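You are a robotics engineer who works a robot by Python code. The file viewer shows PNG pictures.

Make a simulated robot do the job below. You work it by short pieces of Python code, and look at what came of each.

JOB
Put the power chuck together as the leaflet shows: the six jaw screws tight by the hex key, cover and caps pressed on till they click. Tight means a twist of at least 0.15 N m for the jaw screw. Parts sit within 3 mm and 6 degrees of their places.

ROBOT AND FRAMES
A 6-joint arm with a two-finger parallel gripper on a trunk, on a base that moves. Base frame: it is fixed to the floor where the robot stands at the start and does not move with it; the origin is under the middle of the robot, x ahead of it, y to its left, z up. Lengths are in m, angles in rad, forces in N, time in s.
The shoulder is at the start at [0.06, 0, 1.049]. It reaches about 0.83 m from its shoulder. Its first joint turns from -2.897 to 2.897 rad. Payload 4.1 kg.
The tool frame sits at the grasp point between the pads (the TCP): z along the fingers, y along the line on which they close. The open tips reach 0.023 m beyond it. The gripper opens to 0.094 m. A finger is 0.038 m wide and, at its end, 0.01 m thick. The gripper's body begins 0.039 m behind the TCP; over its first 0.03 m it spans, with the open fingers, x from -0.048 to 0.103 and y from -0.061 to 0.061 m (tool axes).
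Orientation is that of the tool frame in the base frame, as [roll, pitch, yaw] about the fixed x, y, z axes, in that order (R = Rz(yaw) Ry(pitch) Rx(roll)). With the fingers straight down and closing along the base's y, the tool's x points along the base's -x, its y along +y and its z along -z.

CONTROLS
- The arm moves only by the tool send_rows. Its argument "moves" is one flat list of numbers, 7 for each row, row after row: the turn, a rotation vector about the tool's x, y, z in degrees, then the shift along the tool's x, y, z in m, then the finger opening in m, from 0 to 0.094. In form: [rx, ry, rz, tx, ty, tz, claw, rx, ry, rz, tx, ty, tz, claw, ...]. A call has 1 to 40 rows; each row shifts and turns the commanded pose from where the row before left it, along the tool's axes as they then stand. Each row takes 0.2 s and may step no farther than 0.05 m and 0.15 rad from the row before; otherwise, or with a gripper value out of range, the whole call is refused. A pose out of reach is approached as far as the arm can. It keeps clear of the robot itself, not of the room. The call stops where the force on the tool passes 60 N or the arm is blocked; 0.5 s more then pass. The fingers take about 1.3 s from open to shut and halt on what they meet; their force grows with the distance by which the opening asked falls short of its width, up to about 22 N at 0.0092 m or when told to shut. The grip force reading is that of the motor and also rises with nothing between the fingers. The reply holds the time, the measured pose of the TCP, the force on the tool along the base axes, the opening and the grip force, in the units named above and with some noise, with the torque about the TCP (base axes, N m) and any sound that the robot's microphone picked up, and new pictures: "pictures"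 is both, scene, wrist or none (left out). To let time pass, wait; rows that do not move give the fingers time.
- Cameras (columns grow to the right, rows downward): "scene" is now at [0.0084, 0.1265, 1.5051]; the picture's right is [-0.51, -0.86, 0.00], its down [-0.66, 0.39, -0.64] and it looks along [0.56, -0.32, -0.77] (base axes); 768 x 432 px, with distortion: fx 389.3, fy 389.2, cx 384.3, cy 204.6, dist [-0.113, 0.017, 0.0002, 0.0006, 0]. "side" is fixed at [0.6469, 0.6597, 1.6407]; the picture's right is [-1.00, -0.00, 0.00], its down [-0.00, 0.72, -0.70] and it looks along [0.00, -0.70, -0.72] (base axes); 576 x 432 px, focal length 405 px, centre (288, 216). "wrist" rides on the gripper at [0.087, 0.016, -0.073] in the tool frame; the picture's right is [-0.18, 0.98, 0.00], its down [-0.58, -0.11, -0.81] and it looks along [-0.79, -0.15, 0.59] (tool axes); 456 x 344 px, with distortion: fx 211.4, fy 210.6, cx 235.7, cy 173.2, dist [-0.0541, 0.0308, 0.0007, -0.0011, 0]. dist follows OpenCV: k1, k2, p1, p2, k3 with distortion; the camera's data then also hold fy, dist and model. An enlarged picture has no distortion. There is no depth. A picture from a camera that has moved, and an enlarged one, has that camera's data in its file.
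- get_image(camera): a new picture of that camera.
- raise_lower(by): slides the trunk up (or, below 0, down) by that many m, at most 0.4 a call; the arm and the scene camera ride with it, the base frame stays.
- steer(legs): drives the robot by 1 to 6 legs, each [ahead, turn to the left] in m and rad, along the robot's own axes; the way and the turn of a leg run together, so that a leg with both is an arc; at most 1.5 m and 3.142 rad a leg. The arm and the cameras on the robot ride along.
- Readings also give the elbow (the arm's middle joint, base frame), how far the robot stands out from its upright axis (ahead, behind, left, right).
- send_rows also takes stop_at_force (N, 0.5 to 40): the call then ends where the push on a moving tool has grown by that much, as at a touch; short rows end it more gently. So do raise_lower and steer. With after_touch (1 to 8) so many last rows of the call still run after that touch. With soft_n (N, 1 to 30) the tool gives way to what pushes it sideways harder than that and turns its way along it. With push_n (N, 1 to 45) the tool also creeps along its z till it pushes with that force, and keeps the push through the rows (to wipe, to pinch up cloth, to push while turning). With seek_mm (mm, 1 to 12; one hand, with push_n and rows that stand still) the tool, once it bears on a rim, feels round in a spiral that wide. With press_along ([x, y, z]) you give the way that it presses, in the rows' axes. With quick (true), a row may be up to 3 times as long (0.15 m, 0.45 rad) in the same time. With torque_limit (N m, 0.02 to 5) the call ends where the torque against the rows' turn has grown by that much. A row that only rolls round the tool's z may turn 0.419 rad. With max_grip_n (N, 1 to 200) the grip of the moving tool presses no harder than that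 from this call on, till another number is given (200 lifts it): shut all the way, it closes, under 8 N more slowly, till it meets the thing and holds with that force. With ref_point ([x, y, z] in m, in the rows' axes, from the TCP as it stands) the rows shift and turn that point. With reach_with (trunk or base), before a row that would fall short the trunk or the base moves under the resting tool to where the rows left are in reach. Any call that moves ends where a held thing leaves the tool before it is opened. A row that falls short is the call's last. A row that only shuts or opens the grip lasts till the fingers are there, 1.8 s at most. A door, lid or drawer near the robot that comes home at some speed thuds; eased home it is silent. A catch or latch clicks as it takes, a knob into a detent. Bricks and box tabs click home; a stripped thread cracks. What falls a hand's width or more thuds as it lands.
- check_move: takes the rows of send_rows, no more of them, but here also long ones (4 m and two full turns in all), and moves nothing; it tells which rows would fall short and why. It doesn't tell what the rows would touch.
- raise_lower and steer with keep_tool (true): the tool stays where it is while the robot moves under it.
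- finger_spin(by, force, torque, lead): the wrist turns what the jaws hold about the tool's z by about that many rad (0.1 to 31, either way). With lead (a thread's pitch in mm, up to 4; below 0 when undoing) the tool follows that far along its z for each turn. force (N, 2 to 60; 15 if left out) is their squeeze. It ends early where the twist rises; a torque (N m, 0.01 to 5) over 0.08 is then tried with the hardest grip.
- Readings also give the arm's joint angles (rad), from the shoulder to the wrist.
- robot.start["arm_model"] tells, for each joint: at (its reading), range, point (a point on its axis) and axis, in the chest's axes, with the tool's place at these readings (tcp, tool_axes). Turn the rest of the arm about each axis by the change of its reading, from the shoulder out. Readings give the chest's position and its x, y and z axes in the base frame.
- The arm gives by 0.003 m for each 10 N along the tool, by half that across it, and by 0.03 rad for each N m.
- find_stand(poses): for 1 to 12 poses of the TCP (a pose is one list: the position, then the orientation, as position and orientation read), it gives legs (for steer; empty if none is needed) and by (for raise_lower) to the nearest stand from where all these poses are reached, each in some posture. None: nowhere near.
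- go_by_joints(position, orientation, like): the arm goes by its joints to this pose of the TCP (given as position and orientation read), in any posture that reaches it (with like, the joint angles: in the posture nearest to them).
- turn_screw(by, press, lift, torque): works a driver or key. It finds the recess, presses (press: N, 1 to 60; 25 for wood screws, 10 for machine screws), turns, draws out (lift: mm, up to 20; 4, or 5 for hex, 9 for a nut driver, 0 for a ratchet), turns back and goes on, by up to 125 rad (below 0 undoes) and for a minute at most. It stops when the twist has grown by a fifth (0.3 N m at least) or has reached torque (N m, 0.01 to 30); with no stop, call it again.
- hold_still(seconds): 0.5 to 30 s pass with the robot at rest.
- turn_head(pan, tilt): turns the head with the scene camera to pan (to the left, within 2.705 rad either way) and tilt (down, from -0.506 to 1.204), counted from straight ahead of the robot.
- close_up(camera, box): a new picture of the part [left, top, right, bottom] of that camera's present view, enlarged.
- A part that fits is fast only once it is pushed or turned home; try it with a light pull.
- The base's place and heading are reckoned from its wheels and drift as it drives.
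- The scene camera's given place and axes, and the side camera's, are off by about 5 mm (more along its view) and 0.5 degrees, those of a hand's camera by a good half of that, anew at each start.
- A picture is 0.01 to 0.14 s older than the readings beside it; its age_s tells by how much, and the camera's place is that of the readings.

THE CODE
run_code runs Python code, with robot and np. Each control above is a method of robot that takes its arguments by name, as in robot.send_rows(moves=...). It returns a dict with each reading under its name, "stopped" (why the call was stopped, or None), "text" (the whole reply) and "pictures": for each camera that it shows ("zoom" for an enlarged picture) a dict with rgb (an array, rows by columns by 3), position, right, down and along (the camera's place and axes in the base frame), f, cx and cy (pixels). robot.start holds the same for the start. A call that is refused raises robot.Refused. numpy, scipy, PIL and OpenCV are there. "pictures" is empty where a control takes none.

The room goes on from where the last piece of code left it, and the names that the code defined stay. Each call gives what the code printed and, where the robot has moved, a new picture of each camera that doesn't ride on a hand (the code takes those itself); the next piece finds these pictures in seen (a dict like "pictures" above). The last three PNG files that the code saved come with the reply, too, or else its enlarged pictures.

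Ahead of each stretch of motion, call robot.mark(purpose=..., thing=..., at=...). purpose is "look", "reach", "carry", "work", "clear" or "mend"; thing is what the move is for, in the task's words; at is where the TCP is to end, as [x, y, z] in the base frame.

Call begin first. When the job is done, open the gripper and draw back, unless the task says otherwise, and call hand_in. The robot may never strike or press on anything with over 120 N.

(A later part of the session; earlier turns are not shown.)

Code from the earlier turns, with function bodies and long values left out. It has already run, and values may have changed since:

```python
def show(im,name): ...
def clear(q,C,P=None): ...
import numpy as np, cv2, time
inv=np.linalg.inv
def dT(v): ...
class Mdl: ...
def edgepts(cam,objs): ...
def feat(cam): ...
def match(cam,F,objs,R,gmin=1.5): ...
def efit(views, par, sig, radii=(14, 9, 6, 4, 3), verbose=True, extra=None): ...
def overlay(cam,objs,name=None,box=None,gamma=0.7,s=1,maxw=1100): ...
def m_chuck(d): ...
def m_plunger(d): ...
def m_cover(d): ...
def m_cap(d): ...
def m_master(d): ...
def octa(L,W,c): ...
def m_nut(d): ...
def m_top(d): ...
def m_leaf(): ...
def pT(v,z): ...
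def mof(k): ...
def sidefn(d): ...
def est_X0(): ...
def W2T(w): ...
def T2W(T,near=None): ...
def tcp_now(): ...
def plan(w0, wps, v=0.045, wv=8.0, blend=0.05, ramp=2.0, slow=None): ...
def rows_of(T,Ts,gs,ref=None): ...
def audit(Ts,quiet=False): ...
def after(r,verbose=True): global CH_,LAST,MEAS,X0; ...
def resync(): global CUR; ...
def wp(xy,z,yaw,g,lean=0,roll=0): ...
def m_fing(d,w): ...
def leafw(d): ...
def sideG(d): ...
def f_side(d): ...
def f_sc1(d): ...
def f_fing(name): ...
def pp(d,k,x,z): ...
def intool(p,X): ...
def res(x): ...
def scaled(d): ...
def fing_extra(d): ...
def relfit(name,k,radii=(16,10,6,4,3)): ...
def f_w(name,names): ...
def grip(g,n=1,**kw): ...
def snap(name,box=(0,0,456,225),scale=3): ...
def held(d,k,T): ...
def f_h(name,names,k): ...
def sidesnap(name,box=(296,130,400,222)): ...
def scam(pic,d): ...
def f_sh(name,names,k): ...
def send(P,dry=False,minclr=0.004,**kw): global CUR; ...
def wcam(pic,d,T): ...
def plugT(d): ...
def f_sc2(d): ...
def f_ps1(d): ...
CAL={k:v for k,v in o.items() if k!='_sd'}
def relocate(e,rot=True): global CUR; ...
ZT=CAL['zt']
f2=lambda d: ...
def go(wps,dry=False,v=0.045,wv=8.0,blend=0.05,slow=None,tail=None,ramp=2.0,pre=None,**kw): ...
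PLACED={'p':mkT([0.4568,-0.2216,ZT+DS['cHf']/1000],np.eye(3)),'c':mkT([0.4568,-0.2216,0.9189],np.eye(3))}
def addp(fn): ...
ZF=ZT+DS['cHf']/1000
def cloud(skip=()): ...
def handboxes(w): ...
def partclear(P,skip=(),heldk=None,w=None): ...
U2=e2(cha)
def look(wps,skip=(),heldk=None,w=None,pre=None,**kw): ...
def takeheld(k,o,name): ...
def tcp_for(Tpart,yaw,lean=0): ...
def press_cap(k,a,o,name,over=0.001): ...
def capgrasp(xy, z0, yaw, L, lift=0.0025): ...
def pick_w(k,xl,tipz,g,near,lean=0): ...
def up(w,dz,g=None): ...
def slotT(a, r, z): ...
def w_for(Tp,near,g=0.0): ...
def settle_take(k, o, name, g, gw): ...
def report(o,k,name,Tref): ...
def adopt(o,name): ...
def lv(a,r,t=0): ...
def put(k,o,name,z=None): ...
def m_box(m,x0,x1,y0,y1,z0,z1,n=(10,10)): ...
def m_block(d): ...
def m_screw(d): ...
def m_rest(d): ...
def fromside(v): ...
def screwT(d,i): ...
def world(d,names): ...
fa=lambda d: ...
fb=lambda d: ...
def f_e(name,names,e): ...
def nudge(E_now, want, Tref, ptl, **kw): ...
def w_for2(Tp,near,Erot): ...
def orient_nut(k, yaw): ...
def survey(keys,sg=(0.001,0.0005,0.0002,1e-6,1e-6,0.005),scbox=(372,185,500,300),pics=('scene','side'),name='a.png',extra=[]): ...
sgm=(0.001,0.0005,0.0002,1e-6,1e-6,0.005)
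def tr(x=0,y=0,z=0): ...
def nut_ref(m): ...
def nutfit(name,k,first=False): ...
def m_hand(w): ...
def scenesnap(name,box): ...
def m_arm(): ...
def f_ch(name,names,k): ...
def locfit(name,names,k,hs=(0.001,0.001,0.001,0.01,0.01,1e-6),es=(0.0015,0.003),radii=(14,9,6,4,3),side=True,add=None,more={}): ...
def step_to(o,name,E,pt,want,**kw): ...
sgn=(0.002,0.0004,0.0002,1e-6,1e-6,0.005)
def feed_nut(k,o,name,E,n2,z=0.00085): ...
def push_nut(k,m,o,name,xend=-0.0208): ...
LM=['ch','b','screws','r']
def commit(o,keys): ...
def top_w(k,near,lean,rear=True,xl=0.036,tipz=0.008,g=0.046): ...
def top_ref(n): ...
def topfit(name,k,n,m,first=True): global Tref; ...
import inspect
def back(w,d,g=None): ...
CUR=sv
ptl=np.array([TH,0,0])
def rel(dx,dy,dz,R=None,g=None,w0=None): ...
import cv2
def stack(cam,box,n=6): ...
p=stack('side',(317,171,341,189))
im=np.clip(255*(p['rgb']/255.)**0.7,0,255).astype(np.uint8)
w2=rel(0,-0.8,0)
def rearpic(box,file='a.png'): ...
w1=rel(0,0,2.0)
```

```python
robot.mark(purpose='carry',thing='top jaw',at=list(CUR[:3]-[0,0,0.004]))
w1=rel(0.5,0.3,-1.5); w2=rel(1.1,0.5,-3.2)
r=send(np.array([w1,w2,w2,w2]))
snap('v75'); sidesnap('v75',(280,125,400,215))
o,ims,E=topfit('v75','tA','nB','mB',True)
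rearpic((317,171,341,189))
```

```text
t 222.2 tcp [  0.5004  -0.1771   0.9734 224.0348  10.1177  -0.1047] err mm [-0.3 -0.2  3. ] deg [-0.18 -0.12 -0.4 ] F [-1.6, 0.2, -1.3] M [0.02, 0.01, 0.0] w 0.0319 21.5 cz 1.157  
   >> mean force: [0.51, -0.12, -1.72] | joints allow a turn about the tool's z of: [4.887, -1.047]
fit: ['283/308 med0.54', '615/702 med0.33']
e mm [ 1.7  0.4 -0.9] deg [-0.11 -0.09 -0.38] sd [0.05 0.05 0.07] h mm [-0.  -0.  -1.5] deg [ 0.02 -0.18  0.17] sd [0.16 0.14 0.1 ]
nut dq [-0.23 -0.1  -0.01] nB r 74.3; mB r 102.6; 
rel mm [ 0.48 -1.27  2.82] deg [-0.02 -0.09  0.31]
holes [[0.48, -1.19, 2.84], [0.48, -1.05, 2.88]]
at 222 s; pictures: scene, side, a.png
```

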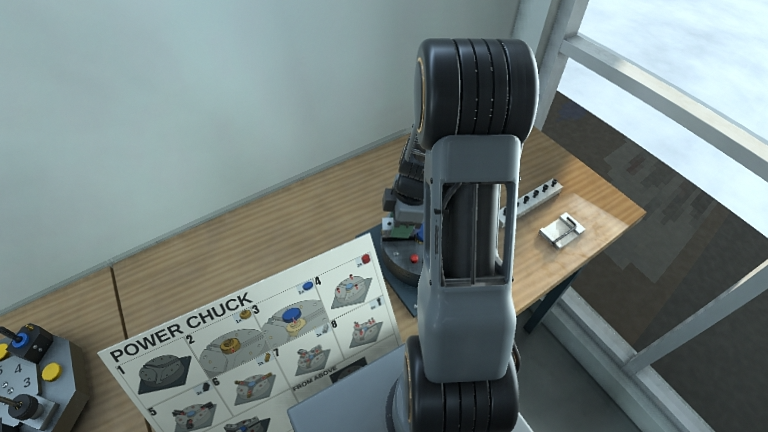

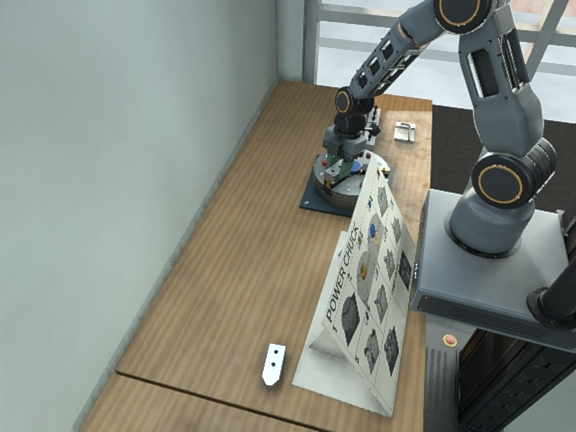

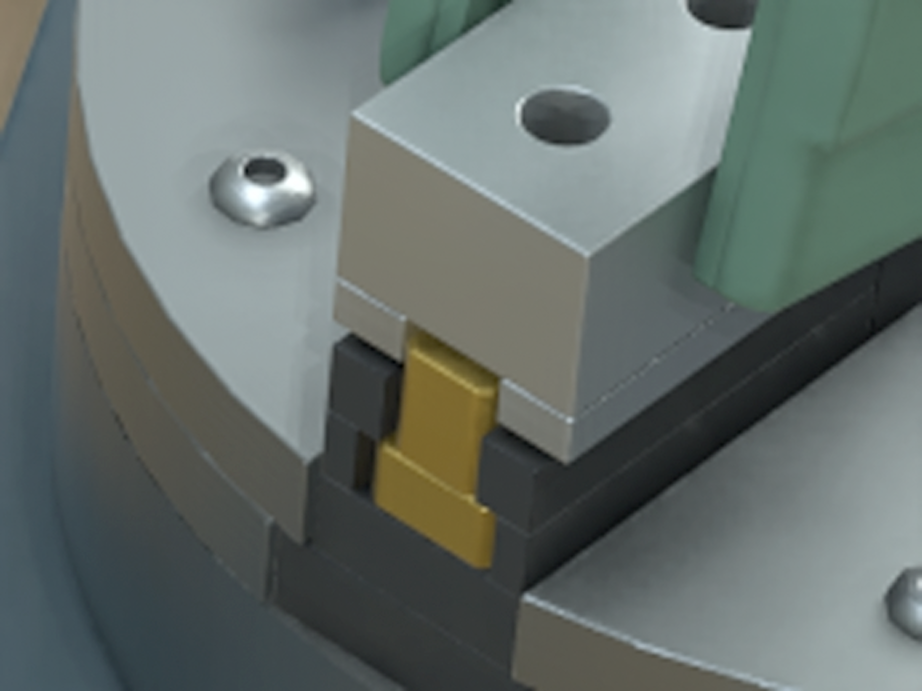

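```python
w1=rel(-0.5,0.4,-1.2); w2=rel(-0.8,0.7,-2.4)
r=send(np.array([w1,w2,w2,w2]))
snap('v76'); sidesnap('v76',(280,125,400,215))
o,ims,E=topfit('v76','tA','nB','mB',True)
rearpic((317,171,341,189))
```

```text
t 223.1 tcp [  0.5014  -0.1763   0.9716 224.0185  10.1071  -0.0761] err mm [-0.5  0.5  3.6] deg [-0.14 -0.11 -0.39] F [-0.3, 0.2, -0.5] M [0.04, -0.09, -0.03] w 0.0319 22.0 cz 1.157  
   >> mean force: [0.12, 0.23, -1.0] | joints allow a turn about the tool's z of: [4.887, -1.047]
fit: ['280/308 med0.53', '626/711 med0.34']
e mm [ 1.6  0.9 -1.5] deg [-0.07 -0.15 -0.4 ] sd [0.04 0.05 0.07] h mm [-0.2  0.  -1.6] deg [ 0.03 -0.09  0.15] sd [0.16 0.14 0.1 ]
nut dq [-0.03 -0.07 -0.01] nB r 74.3; mB r 102.6; 
rel mm [-0.48 -0.89  1.01] deg [0.03 0.06 0.29]
holes [[-0.48, -0.82, 1.0], [-0.48, -0.69, 0.97]]
at 223 s; pictures: scene, side, a.png
```

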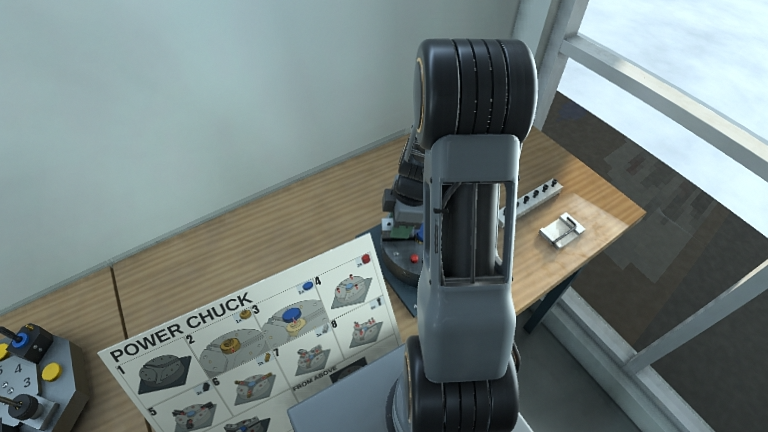

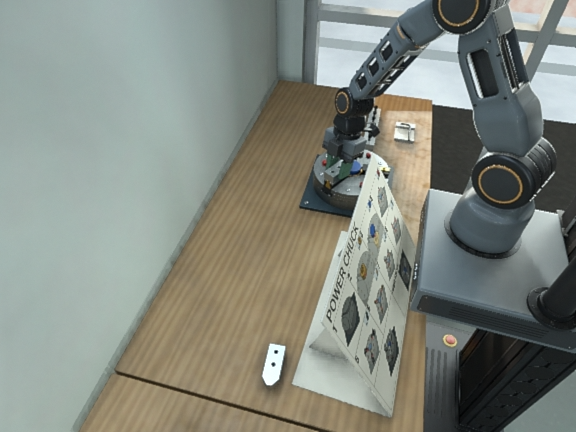

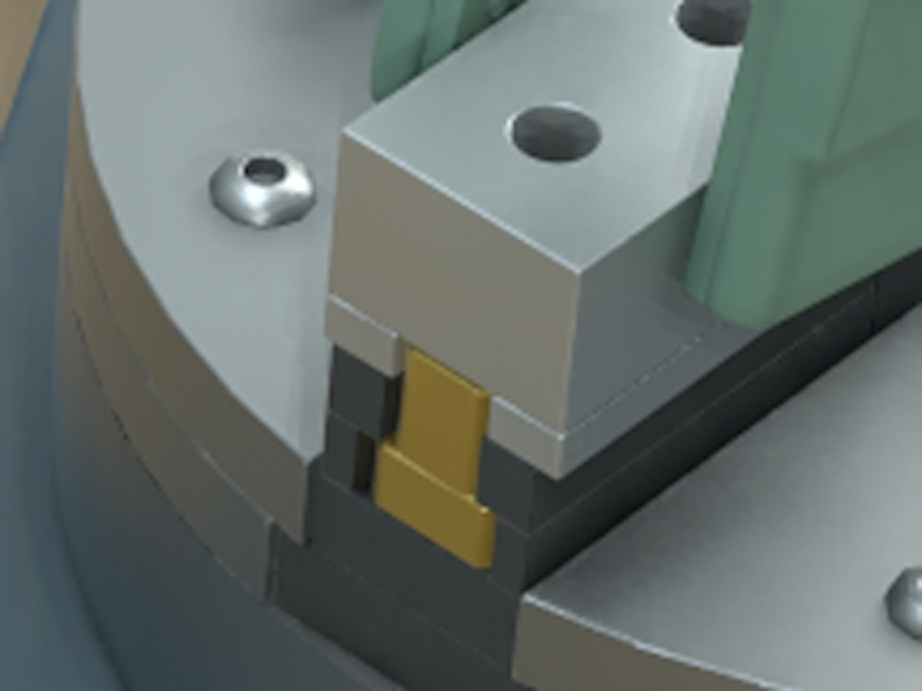

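```python
CAL['h']=o['h']; put('tA',o,'v76'); relocate(o['ev76'],rot=False)
for lean in (0,10,15,20):
  for tipz in (0.006,0.010):
    g=top_w('tB',250,lean,rear=True,tipz=tipz)
    print(lean,tipz,g.round(3),end=' ')
    audit([W2T(back(g,d)) for d in (0,0.012,0.04,0.07)])
Tref=top_ref('nA')
for lean in (10,15,20):
    g=top_w('tB',250,lean,rear=True,tipz=0.006); H=inv(W2T(g))@pT(CAL['PtB'],ZT)
    wt=np.r_[T2W(Tref@inv(H),164),0]; print(lean,wt.round(3),end=' '); audit([W2T(up(wt,d,0)) for d in (0,0.012,0.05,0.1)])
```

```text
0 0.006 [  0.672   0.309   0.878 257.974   0.      0.      0.046] rows 4 leaf clr 0.004 joint margin [2.06 1.08 1.   2.86 1.25 2.12] max dq 0.07
0 0.01 [  0.672   0.309   0.882 257.974   0.      0.      0.046] rows 4 leaf clr 0.006 joint margin [2.06 1.09 1.   2.86 1.24 2.12] max dq 0.06
10 0.006 [  0.671   0.305   0.881 257.974  10.      0.      0.046] rows 4 leaf clr 0.011 joint margin [2.12 1.13 0.87 2.57 1.4  1.81] max dq 0.07
10 0.01 [  0.671   0.305   0.885 257.974  10.      0.      0.046] rows 4 leaf clr 0.012 joint margin [2.12 1.14 0.87 2.57 1.39 1.82] max dq 0.07
15 0.006 [  0.671   0.303   0.882 257.974  15.      0.      0.046] rows 4 leaf clr 0.013 joint margin [2.15 1.15 0.81 2.36 1.45 1.6 ] max dq 0.08
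15 0.01 [  0.671   0.303   0.886 257.974  15.      0.      0.046] rows 4 leaf clr 0.014 joint margin [2.15 1.16 0.81 2.37 1.45 1.6 ] max dq 0.08
20 0.006 [  0.671   0.301   0.883 257.974  20.      0.      0.046] rows 4 leaf clr 0.013 joint margin [2.18 1.15 0.76 2.13 1.48 1.35] max dq 0.08
20 0.01 [  0.671   0.301   0.887 257.974  20.      0.      0.046] rows 4 leaf clr 0.014 joint margin [2.18 1.17 0.76 2.14 1.48 1.36] max dq 0.08
10 [  0.389  -0.203   0.967 164.096  10.      0.      0.   ] rows 4 leaf clr 0.115 joint margin [2.1  1.51 0.16 2.42 1.38 1.78] max dq 0.17
15 [  0.387  -0.202   0.968 164.096  15.      0.      0.   ] rows 4 leaf clr 0.115 joint margin [2.05 1.49 0.12 2.06 1.43 1.39] max dq 0.22
20 [  0.385  -0.202   0.969 164.096  20.      0.      0.   ] rows 4 leaf clr 0.115 joint margin [2.01 1.46 0.09 1.68 1.46 0.97] max dq 0.31
at 223 s; pictures: none, as the robot has not moved
```

```python
g=top_w('tB',250,15,rear=True,tipz=0.007)
g1=back(g,0.012)
for off in (0.0,0.02,0.035):
    a=up(g,0.08,0.046); a[:2]+=off*U2
    wps=[up(CUR,0.055,0.046), np.r_[0.68,0.03,1.02,240,10,0,0.046], a, up(g,0.035,0.046),g1]
    P=look(wps,skip=('tA',),blend=0.05,pre=0.044)
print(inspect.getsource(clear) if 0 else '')
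print(clear(W2T(g1)) if 0 else '')
```

```text
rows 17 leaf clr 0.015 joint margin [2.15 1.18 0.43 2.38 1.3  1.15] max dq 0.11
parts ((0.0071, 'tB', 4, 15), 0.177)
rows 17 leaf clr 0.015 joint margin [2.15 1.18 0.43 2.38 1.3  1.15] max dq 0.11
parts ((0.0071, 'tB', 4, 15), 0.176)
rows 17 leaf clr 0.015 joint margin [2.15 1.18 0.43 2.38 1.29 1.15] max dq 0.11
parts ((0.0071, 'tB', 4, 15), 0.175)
at 223 s; pictures: none, as the robot has not moved
```

```python
a=up(g,0.08,0.046); a[:2]+=0.015*U2
wps=[up(CUR,0.055,0.046), np.r_[0.68,0.03,1.02,240,10,0,0.046], a, up(g,0.035,0.046),g1]
robot.mark(purpose='reach',thing='top jaw',at=list(g[:3]))
r=go(wps,blend=0.05,pre=0.044)
snap('v77',(0,0,456,225)); 
o,vs=locfit('v77',['tB'],None,side=False,es=(0.002,0.004),radii=(24,14,9,6,4,3),more={'PtB':[0.0005,0.0005,0.01]})
print(o['PtB'])
show(overlay(*vs[0][1](o),maxw=1000),'c.png')
oS=survey(['tA','mB','nB','mA','nA'],{'tA':(0.001,0.0005,0.001,0.01,0.01,0.005),'mB':sgm,'mA':sgm,'nA':sgn,'nB':sgn},pics=('scene',),scbox=(372,175,500,300))
```

```text
rows 18 leaf clr 0.015 joint margin [2.15 1.18 0.43 2.38 1.3  1.14] max dq 0.11
t 227.8 tcp [  0.6729   0.2999   0.8974 258.1453  15.1543  -0.0731] err mm [ 2.6 -0.2  2.4] deg [-0.12 -0.15 -0.17] F [0.5, 0.9, 0.2] M [-0.03, 0.02, 0.01] w 0.0455 0.1 cz 1.157  
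   >> joints allow a turn about the tool's z of: [4.363, -1.571]
fit: ['135/139 med0.41']
e mm [ 1.5 -2.7  0.5] deg [ 0.05  0.13 -0.06] sd [0.49 0.5  0.24] 
[0.6646 0.2742 1.358 ]
fit: ['980/1040 med0.27']
tA dq [ 0.28 -0.03  0.32] [-0.16  0.2  -0.2 ] r 102.5 z 40.7
mB dq [ 0.33 -0.09 -0.01] [ 0.    0.   -0.14] r 102.3 z 0.2
nB dq [ 0.11 -0.    0.  ] [ 0.  0. -0.] r 74.2 z 21.4
mA dq [0. 0. 0.] [ 0.    0.   -0.01] r 101.1 z 0.1
nA dq [-0.01  0.    0.01] [-0.    0.    0.02] r 72.8 z 21.3
at 228 s; pictures: scene, side, c.png, a.png
```

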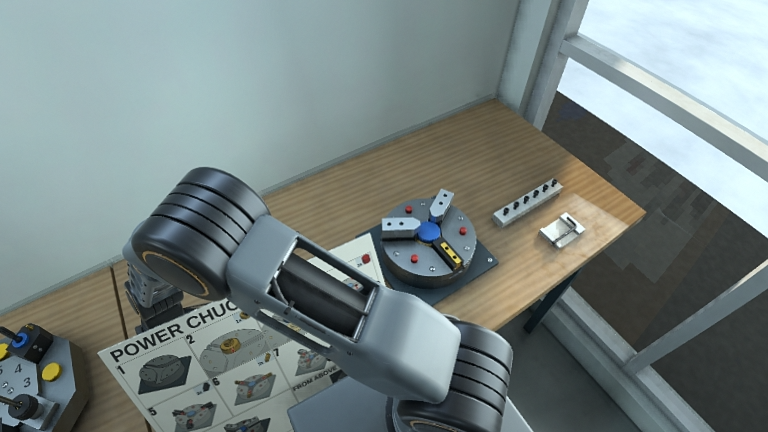

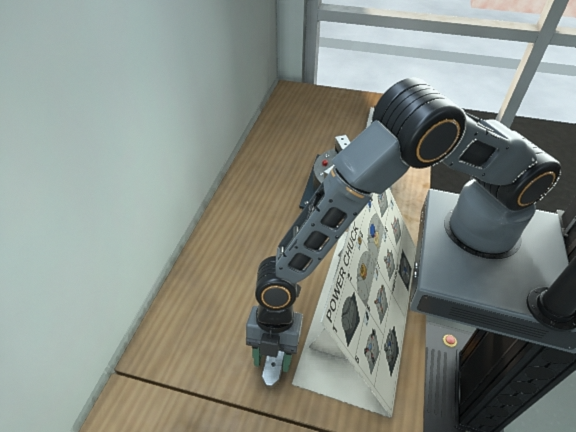

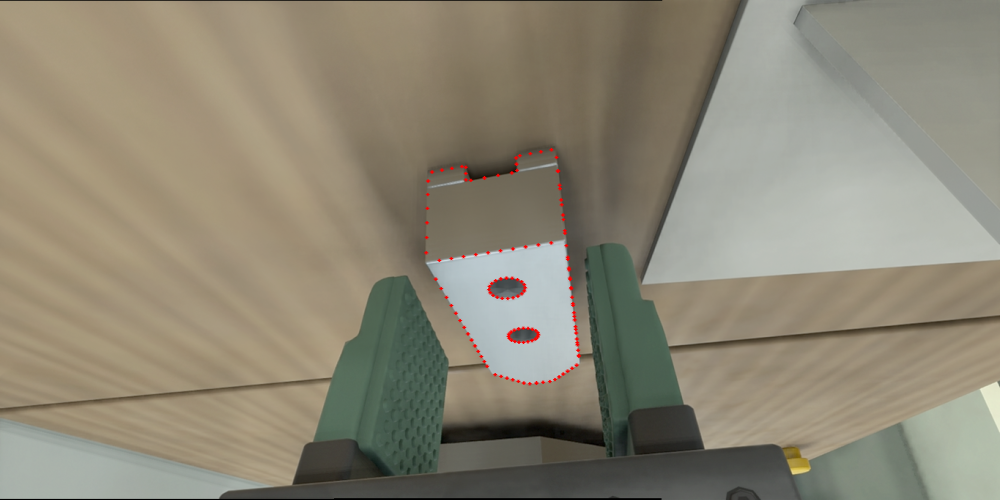

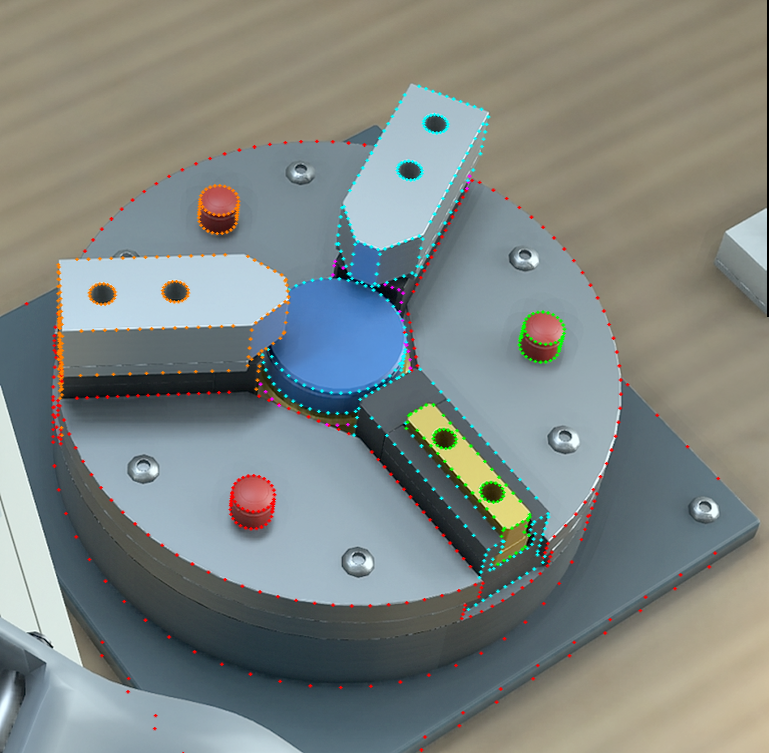

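```python
CAL['PtB']=o['PtB']; g=top_w('tB',250,15,rear=True,tipz=0.007)
w=settle_take('tB',o,'v77',g,0.040); print(CUR,w)
Tref=top_ref('nA'); wt=w_for(Tref,164); print(wt)
hov=up(wt,0.014,0.0)
a=up(w,0.08,0.0); a[:2]+=0.015*U2
wps=[a, np.r_[0.68,0.03,1.02,235,15,0,0], np.r_[0.54,-0.19,1.03,195,15,0,0], up(wt,0.055,0.0), hov]
sv=CUR.copy(); CUR=np.r_[w[:6],0.0]
P=look(wps,heldk=None,w=0.032,blend=0.06); P=look(wps,heldk='tB',w=0.032,blend=0.06); CUR=sv; print(P.round(3))
```

```text
[  0.6727   0.2983   0.8942 257.9744  15.       0.       0.046 ] [  0.6709   0.3033   0.8835 257.9744  15.       0.       0.04  ]
[  0.3874  -0.2022   0.9689 164.2853  15.       0.       0.    ]
rows 20 leaf clr 0.018 joint margin [2.05 1.17 0.12 2.17 1.35 1.5 ] max dq 0.13
parts ((0.0205, 'nA', 2, 19), 0.173)
rows 20 leaf clr 0.018 joint margin [2.05 1.17 0.12 2.17 1.35 1.5 ] max dq 0.13
parts ((0.0, 'mA', 6, 19), 0.173)
[[  0.673   0.303   0.894 257.974  15.      0.      0.   ]
 [  0.679   0.301   0.927 257.959  15.      0.      0.   ]
 [  0.684   0.278   0.963 256.127  15.      0.      0.   ]
 [  0.684   0.236   0.977 252.578  15.      0.      0.   ]
 [  0.683   0.192   0.986 248.87   15.      0.      0.   ]
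 [  0.682   0.149   0.995 245.163  15.      0.      0.   ]
 [  0.681   0.106   1.004 241.456  15.      0.      0.   ]
 [  0.68    0.062   1.013 237.593  15.      0.      0.   ]
 [  0.67    0.02    1.019 232.506  15.      0.      0.   ]
 [  0.649  -0.019   1.022 226.032  15.      0.      0.   ]
 [  0.625  -0.057   1.024 219.228  15.      0.      0.   ]
 [  0.601  -0.094   1.026 212.424  15.      0.      0.   ]
 [  0.577  -0.132   1.027 205.621  15.      0.      0.   ]
 [  0.552  -0.168   1.029 198.584  15.      0.      0.   ]
 [  0.518  -0.19    1.029 190.697  15.      0.      0.   ]
 [  0.479  -0.195   1.028 182.806  15.      0.      0.   ]
 [  0.44   -0.198   1.026 174.915  15.      0.      0.   ]
 [  0.401  -0.201   1.021 167.024  15.      0.      0.   ]
 [  0.387  -0.202   0.994 164.285  15.      0.      0.   ]
 [  0.387  -0.202   0.983 164.285  15.      0.      0.   ]]
at 228 s; pictures: none, as the robot has not moved
```

```python
robot.mark(purpose='reach',thing='top jaw',at=list(w[:3]))
r=go([w],tail=[0.0],max_grip_n=200)
assert 0.028<LAST['gripper_width']<0.034
robot.mark(purpose='carry',thing='top jaw',at=list(wt[:3]))
r=go(wps,blend=0.06)
snap('v78'); sidesnap('v78',(330,125,436,212))
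o,ims,E=topfit('v78','tB','nA','mA',True)
show(ims[0],'a.png'); show(ims[1],'b.png')
```

```text
t 228.9 tcp [  0.6695   0.3059   0.8857 258.1479  15.0988   0.0255] err mm [-1.4  2.6  2.2] deg [-0.02 -0.1  -0.17] F [0.3, -0.4, -0.8] M [0.0, -0.01, 0.0] w 0.0319 22.0 cz 1.157  
   >> joints allow a turn about the tool's z of: [4.363, -1.571]
rows 20 leaf clr 0.018 joint margin [2.05 1.17 0.12 2.17 1.35 1.5 ] max dq 0.13
t 233.4 tcp [  0.3858  -0.2011   0.985  164.2928  15.2316  -0.1628] err mm [-1.6  1.2  2.2] deg [-0.16 -0.23 -0.01] F [0.3, 0.6, -1.4] M [0.03, -0.02, -0.02] w 0.0319 22.5 cz 1.157  
   >> joints allow a turn about the tool's z of: [4.538, -1.396]
fit: ['572/669 med0.47', '687/727 med0.36']
e mm [ 3.4  0.7 -1.8] deg [-0.22 -0.31  0.09] sd [0.09 0.06 0.08] h mm [-0.8 -0.3 -0.5] deg [ 0.02 -0.25  0.15] sd [0.14 0.1  0.11]
nut dq [0.1  0.26 0.02] nA r 72.7; mA r 101.1; 
rel mm [-4.42  0.32 14.21] deg [ 0.25 -0.56  0.17]
holes [[-4.42, 0.36, 14.36], [-4.42, 0.44, 14.61]]
at 233 s; pictures: scene, side, a.png, b.png
```

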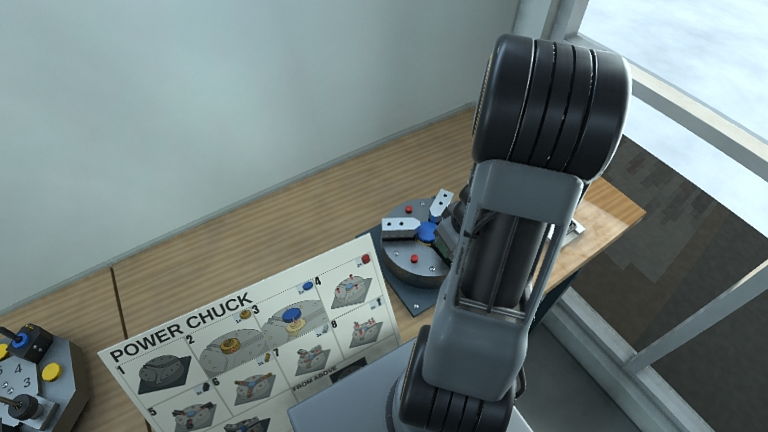

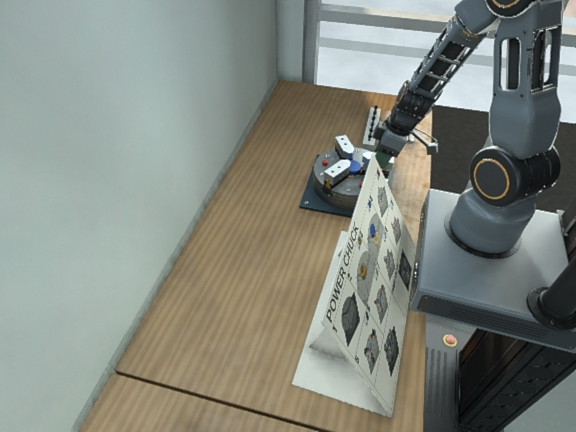

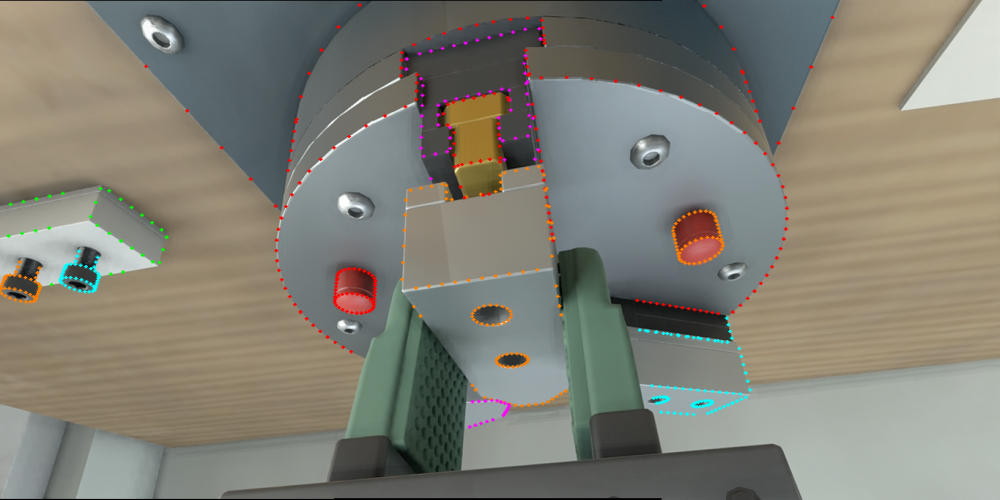

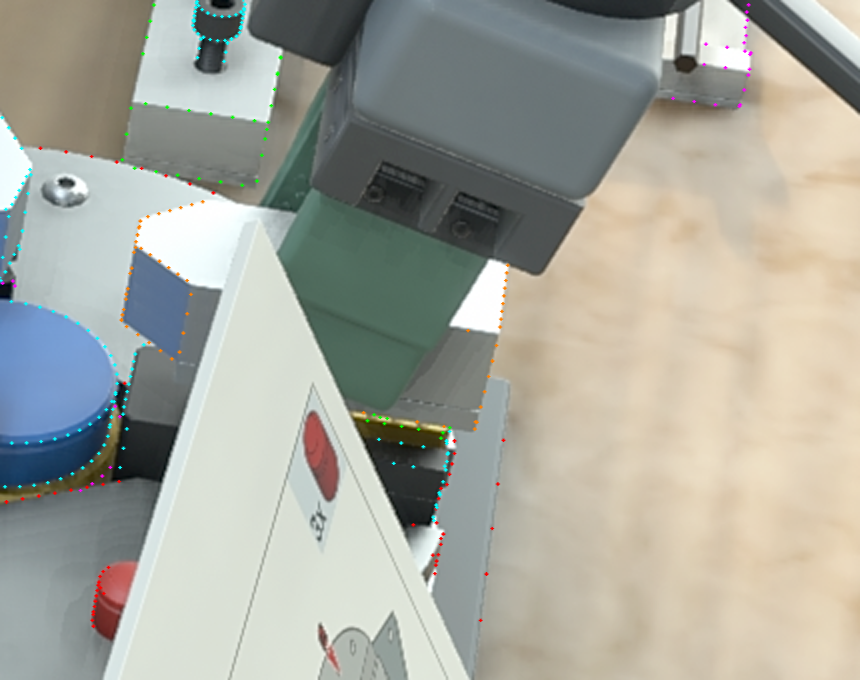

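```python
CAL['h']=o['h']; Rr=Tref[:3,:3]
w=nudge(E,(0,0,0.0075),Tref,ptl)
r=go([w],v=0.02)
snap('v79'); sidesnap('v79',(330,125,436,212))
o,ims,E=topfit('v79','tB','nA','mA',False)
show(overlay(*(lambda vs:vs)(addp(f_h('v79',LM,'tB'))(o)),box=[500,20,800,330],s=3),'a.png')
p=stack('wrist',(185,30,261,105)); show(cv2.resize(np.clip(255*(p['rgb']/255.)**0.7,0,255).astype(np.uint8),None,fx=2,fy=2,interpolation=cv2.INTER_CUBIC),'b.png')
```

```text
t 234.0 tcp [  0.3905  -0.2018   0.9772 164.3518  15.2643  -0.24  ] err mm [-1.   2.   1.3] deg [-0.26 -0.26 -0.06] F [0.6, 0.4, -0.9] M [-0.01, 0.04, 0.02] w 0.0319 22.1 cz 1.157  
   >> joints allow a turn about the tool's z of: [4.538, -1.396]
fit: ['551/647 med0.47', '645/699 med0.38']
e mm [ 3.4  1.5 -1.1] deg [-0.2  -0.33  0.09] sd [0.08 0.06 0.07] h mm [-0.8 -0.3 -0.5] deg [ 0.04 -0.23  0.23] sd [0.14 0.1  0.11]
nut dq [-0.06  0.1   0.01] nA r 72.7; mA r 101.1; 
rel mm [0.24 0.53 6.5 ] deg [ 0.26 -0.55  0.26]
holes [[0.24, 0.59, 6.64], [0.24, 0.71, 6.89]]
at 234 s; pictures: scene, side, a.png, b.png
```

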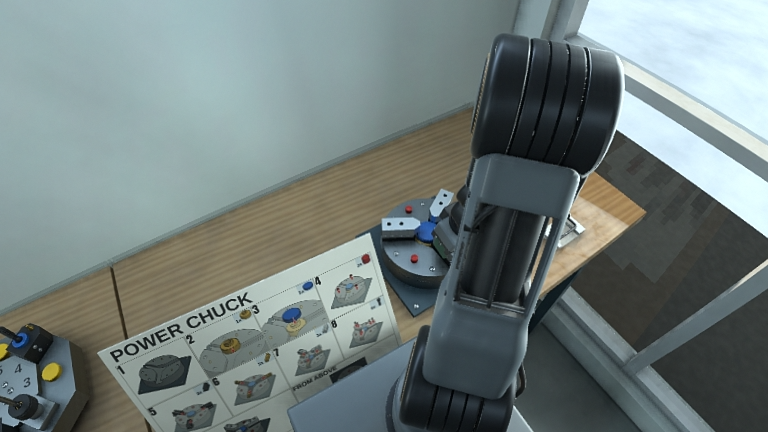

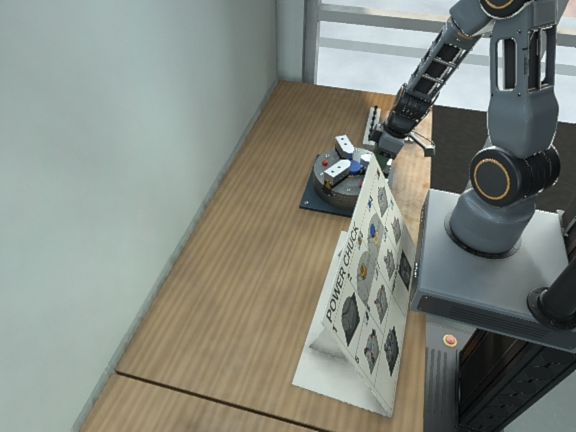

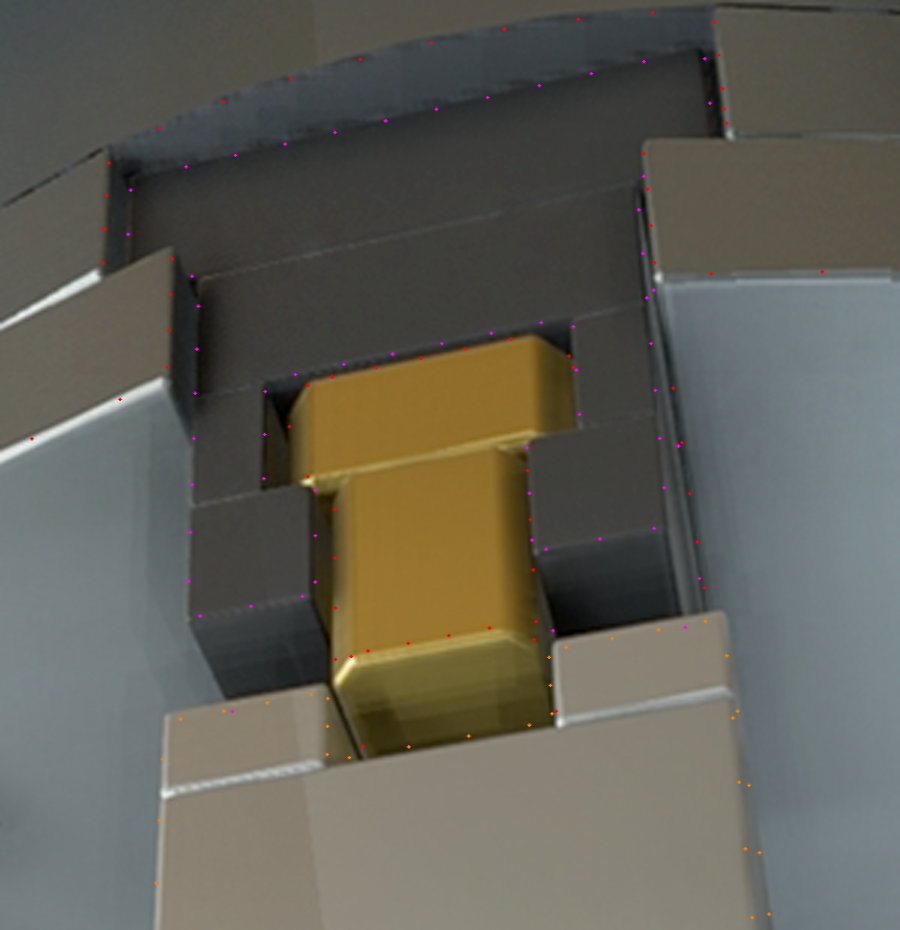

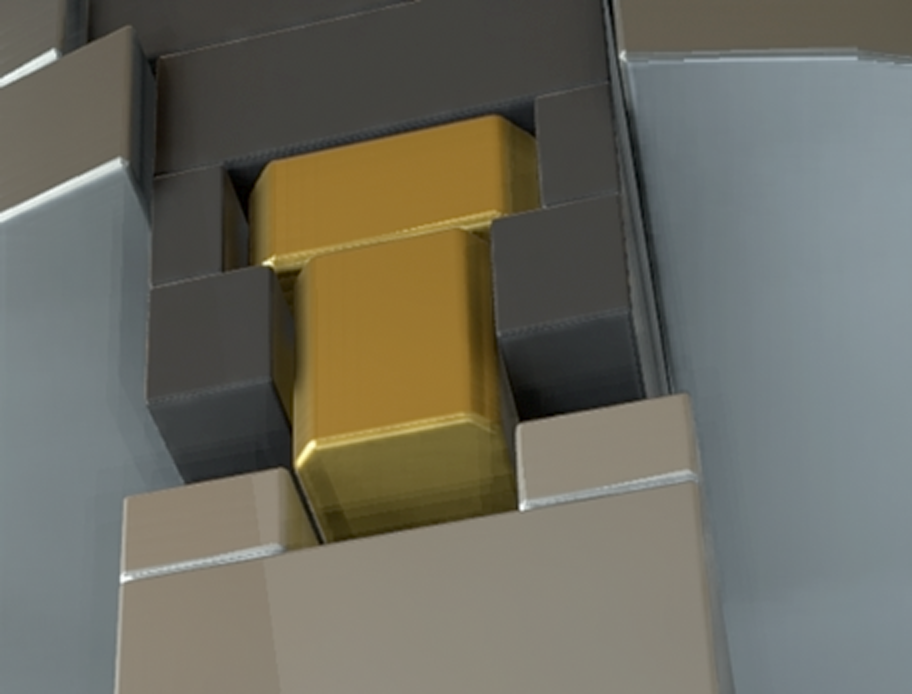

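```python
w1=rel(-0.1,-0.45,-0.2); w2=rel(-0.2,-0.5,-2.0)
r=send(np.array([w1,w2,w2]))
if LAST['force'][2]<1.0:
    w1=rel(0,0,-2.0); w2=rel(0,0,-3.9)
    r=send(np.array([w1,w2,w2]))
snap('v80'); sidesnap('v80',(330,125,436,212))
o,ims,E=topfit('v80','tB','nA','mA',True)
p=stack('wrist',(185,30,261,105)); show(cv2.resize(np.clip(255*(p['rgb']/255.)**0.7,0,255).astype(np.uint8),None,fx=2,fy=2,interpolation=cv2.INTER_CUBIC),'b.png')
```

```text
t 234.6 tcp [  0.3898  -0.2015   0.9769 164.3503  15.1855  -0.2103] err mm [-1.4  2.8  2.9] deg [-0.23 -0.19 -0.06] F [1.0, 0.1, 0.4] M [0.0, 0.07, 0.01] w 0.0319 22.2 cz 1.1571  
   >> joints allow a turn about the tool's z of: [4.538, -1.396]
Traceback (most recent call last):
  File "code137", line 3, in <module>
    if LAST['force'][2]<1.0:
       ~~~~^^^^^^^^^
KeyError: 'force'
at 235 s; pictures: scene, side
```

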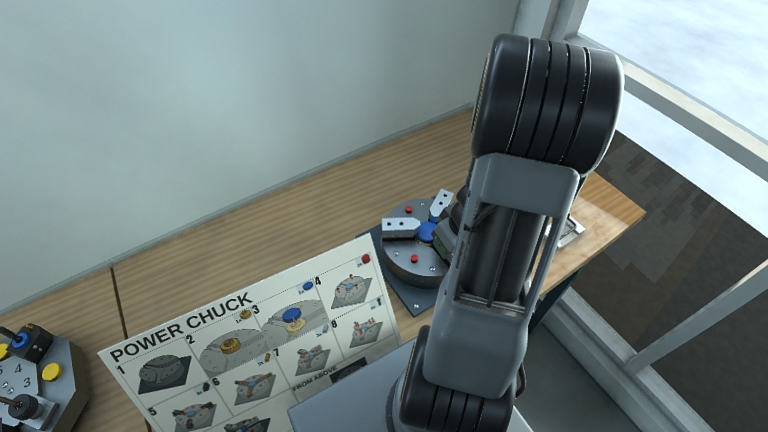

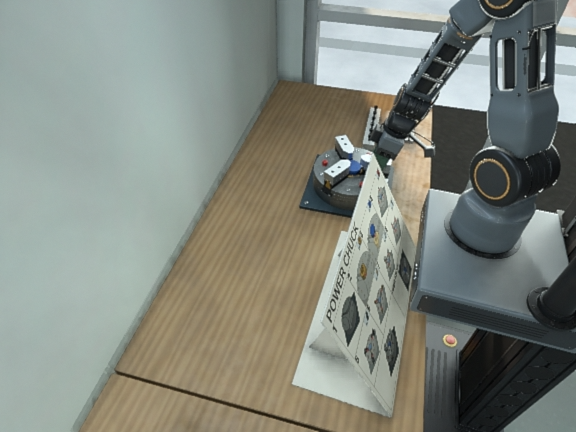

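```python
print([k for k in LAST.keys()])
snap('v80'); sidesnap('v80',(330,125,436,212))
o,ims,E=topfit('v80','tB','nA','mA',True)
def wpic(box=(185,30,261,105),file='b.png',f=2):
    p=stack('wrist',box); show(cv2.resize(np.clip(255*(p['rgb']/255.)**0.7,0,255).astype(np.uint8),None,fx=f,fy=f,interpolation=cv2.INTER_CUBIC),file)
wpic()
```

```text
['stopped', 'text', 't', 'position', 'orientation', 'contact_force', 'torque', 'gripper_width', 'gripper_force', 'joint angles', 'elbow', "joints allow a turn about the tool's z of", 'trunk travel left (down, up)', 'robot x, y, heading', 'stands out', 'chest position', 'chest axes', 'head pan, tilt', 'pictures']
fit: ['552/648 med0.47', '651/698 med0.39']
e mm [ 3.2  2.1 -2. ] deg [-0.17 -0.27  0.11] sd [0.08 0.06 0.07] h mm [-0.9 -0.3 -0.4] deg [-0.02 -0.19  0.22] sd [0.14 0.09 0.1 ]
nut dq [-0.04  0.04  0.01] nA r 72.8; mA r 101.1; 
rel mm [-0.05  0.57  5.57] deg [ 0.18 -0.46  0.22]
holes [[-0.05, 0.63, 5.69], [-0.05, 0.73, 5.89]]
at 235 s; pictures: b.png
```

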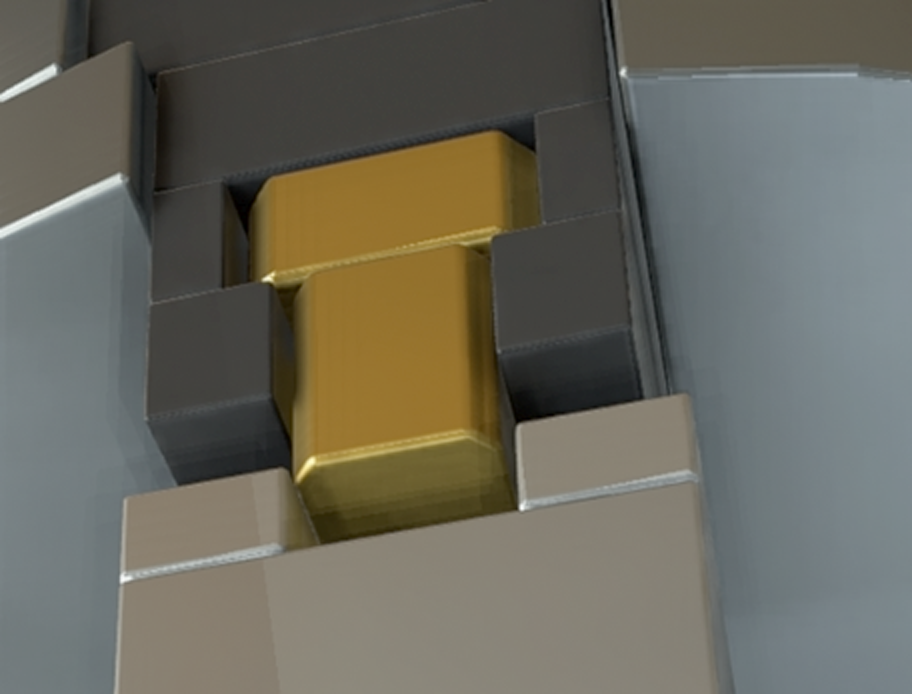

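```python
w1=rel(0,-0.4,0.6); w2=rel(0,-0.75,0.4)
r=send(np.array([w1,w2,w2]))
snap('v81'); sidesnap('v81',(330,125,436,212))
o,ims,E=topfit('v81','tB','nA','mA',False); wpic()
```

```text
t 235.3 tcp [  0.3898  -0.2015   0.9768 164.3732  15.1865  -0.191 ] err mm [-1.2  3.5  2.5] deg [-0.21 -0.19 -0.09] F [0.9, -0.9, 1.7] M [0.02, 0.07, 0.0] w 0.0319 21.8 cz 1.157  
   >> joints allow a turn about the tool's z of: [4.538, -1.396]
fit: ['553/648 med0.47', '651/698 med0.40']
e mm [ 3.3  2.8 -1.6] deg [-0.15 -0.29  0.09] sd [0.08 0.06 0.07] h mm [-0.9 -0.3 -0.4] deg [-0.01 -0.19  0.22] sd [0.14 0.1  0.1 ]
nut dq [-0.04  0.02  0.01] nA r 72.8; mA r 101.2; 
rel mm [-0.03  0.56  5.53] deg [ 0.16 -0.48  0.25]
holes [[-0.03, 0.62, 5.66], [-0.03, 0.74, 5.87]]
at 235 s; pictures: scene, side, b.png
```

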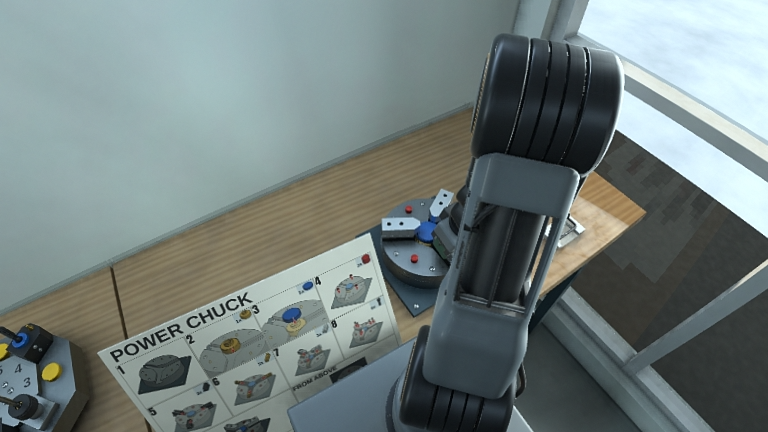

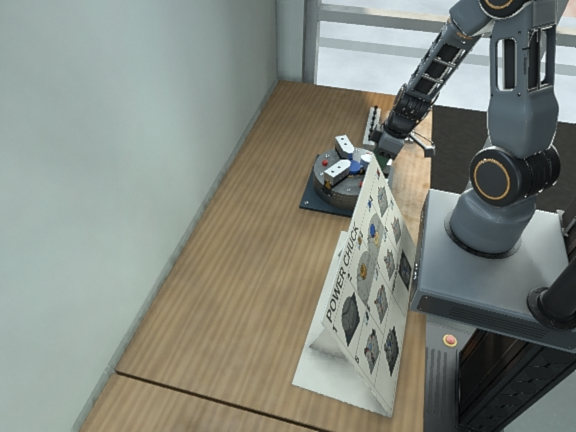

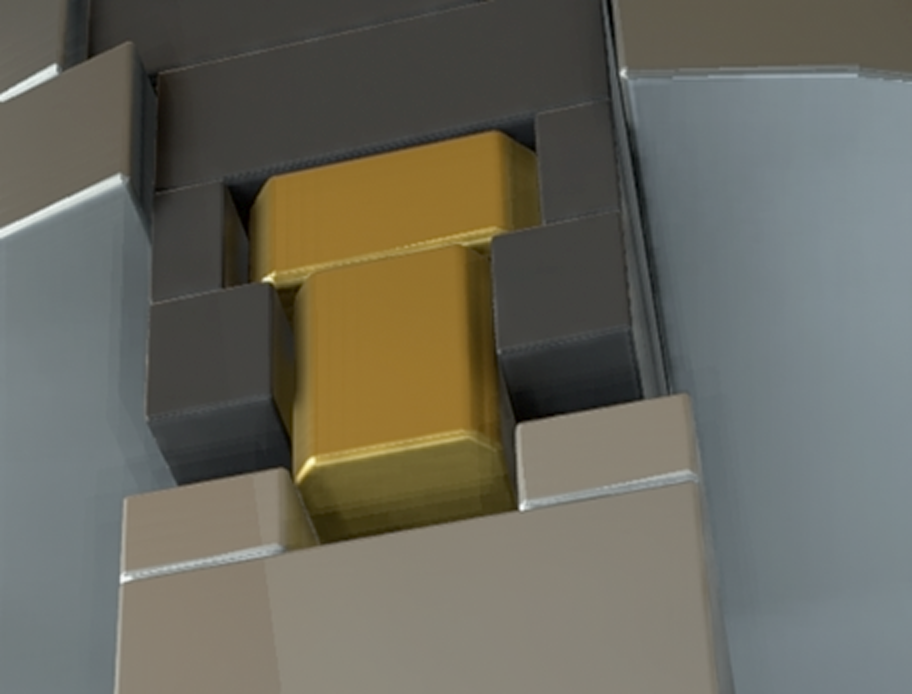

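```python
w1=rel(0,-0.15,0.8)
r=send(np.array([w1,w1,w1]))
snap('v82'); sidesnap('v82',(330,125,436,212))
o,ims,E=topfit('v82','tB','nA','mA',False); wpic()
```

```text
t 236.0 tcp [  0.3897  -0.2015   0.9768 164.3722  15.1865  -0.2006] err mm [-1.2  3.6  1.7] deg [-0.22 -0.19 -0.08] F [0.8, -0.2, 0.1] M [0.02, 0.07, 0.06] w 0.0319 22.4 cz 1.157  
   >> mean force: [0.08, -0.34, 1.34] | joints allow a turn about the tool's z of: [4.538, -1.396]
fit: ['552/649 med0.47', '651/698 med0.39']
e mm [ 3.5  3.  -0.9] deg [-0.16 -0.26  0.09] sd [0.07 0.06 0.07] h mm [-0.9 -0.3 -0.4] deg [ 0.   -0.18  0.23] sd [0.14 0.09 0.1 ]
nut dq [0.02 0.01 0.01] nA r 72.8; mA r 101.2; 
rel mm [-0.09  0.57  5.59] deg [ 0.18 -0.45  0.27]
holes [[-0.09, 0.64, 5.71], [-0.09, 0.76, 5.91]]
at 236 s; pictures: scene, side, b.png
```

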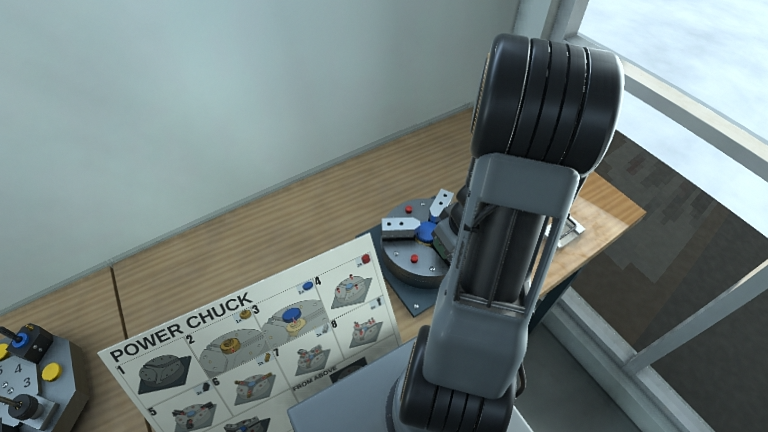

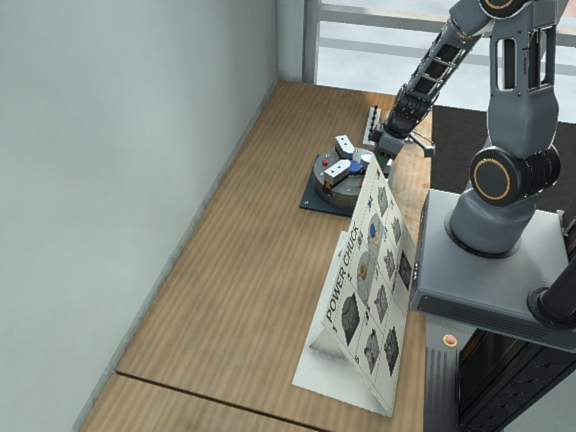

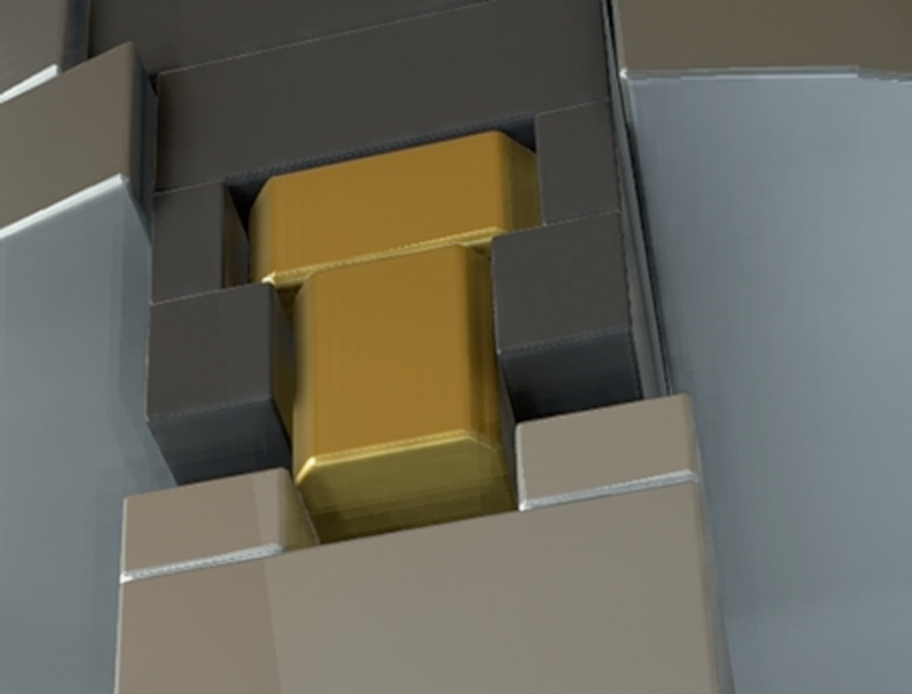

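```python
w1=rel(0,-0.35,0.0); w2=rel(0,-0.7,0.0)
r=send(np.array([w1,w2,w2]))
snap('v83'); sidesnap('v83',(330,125,436,212))
o,ims,E=topfit('v83','tB','nA','mA',False); wpic()
```

```text
t 236.7 tcp [  0.3898  -0.2026   0.9752 164.287   15.1543  -0.2629] err mm [-1.   3.2  0.1] deg [-0.26 -0.15 -0.  ] F [0.0, -0.7, -1.9] M [0.04, 0.03, -0.02] w 0.0319 21.8 cz 1.157  
   >> joints allow a turn about the tool's z of: [4.538, -1.396]
fit: ['567/672 med0.49', '646/699 med0.38']
e mm [ 3.4  2.4 -0.2] deg [-0.21 -0.33  0.13] sd [0.07 0.05 0.07] h mm [-0.9 -0.2 -0.4] deg [ 0.11 -0.18  0.19] sd [0.14 0.1  0.1 ]
nut dq [ 0.01 -0.19  0.01] nA r 72.8; mA r 101.2; 
rel mm [ 0.16 -0.43  4.95] deg [ 0.35 -0.51  0.18]
holes [[0.16, -0.39, 5.09], [0.15, -0.31, 5.32]]
at 237 s; pictures: scene, side, b.png
```

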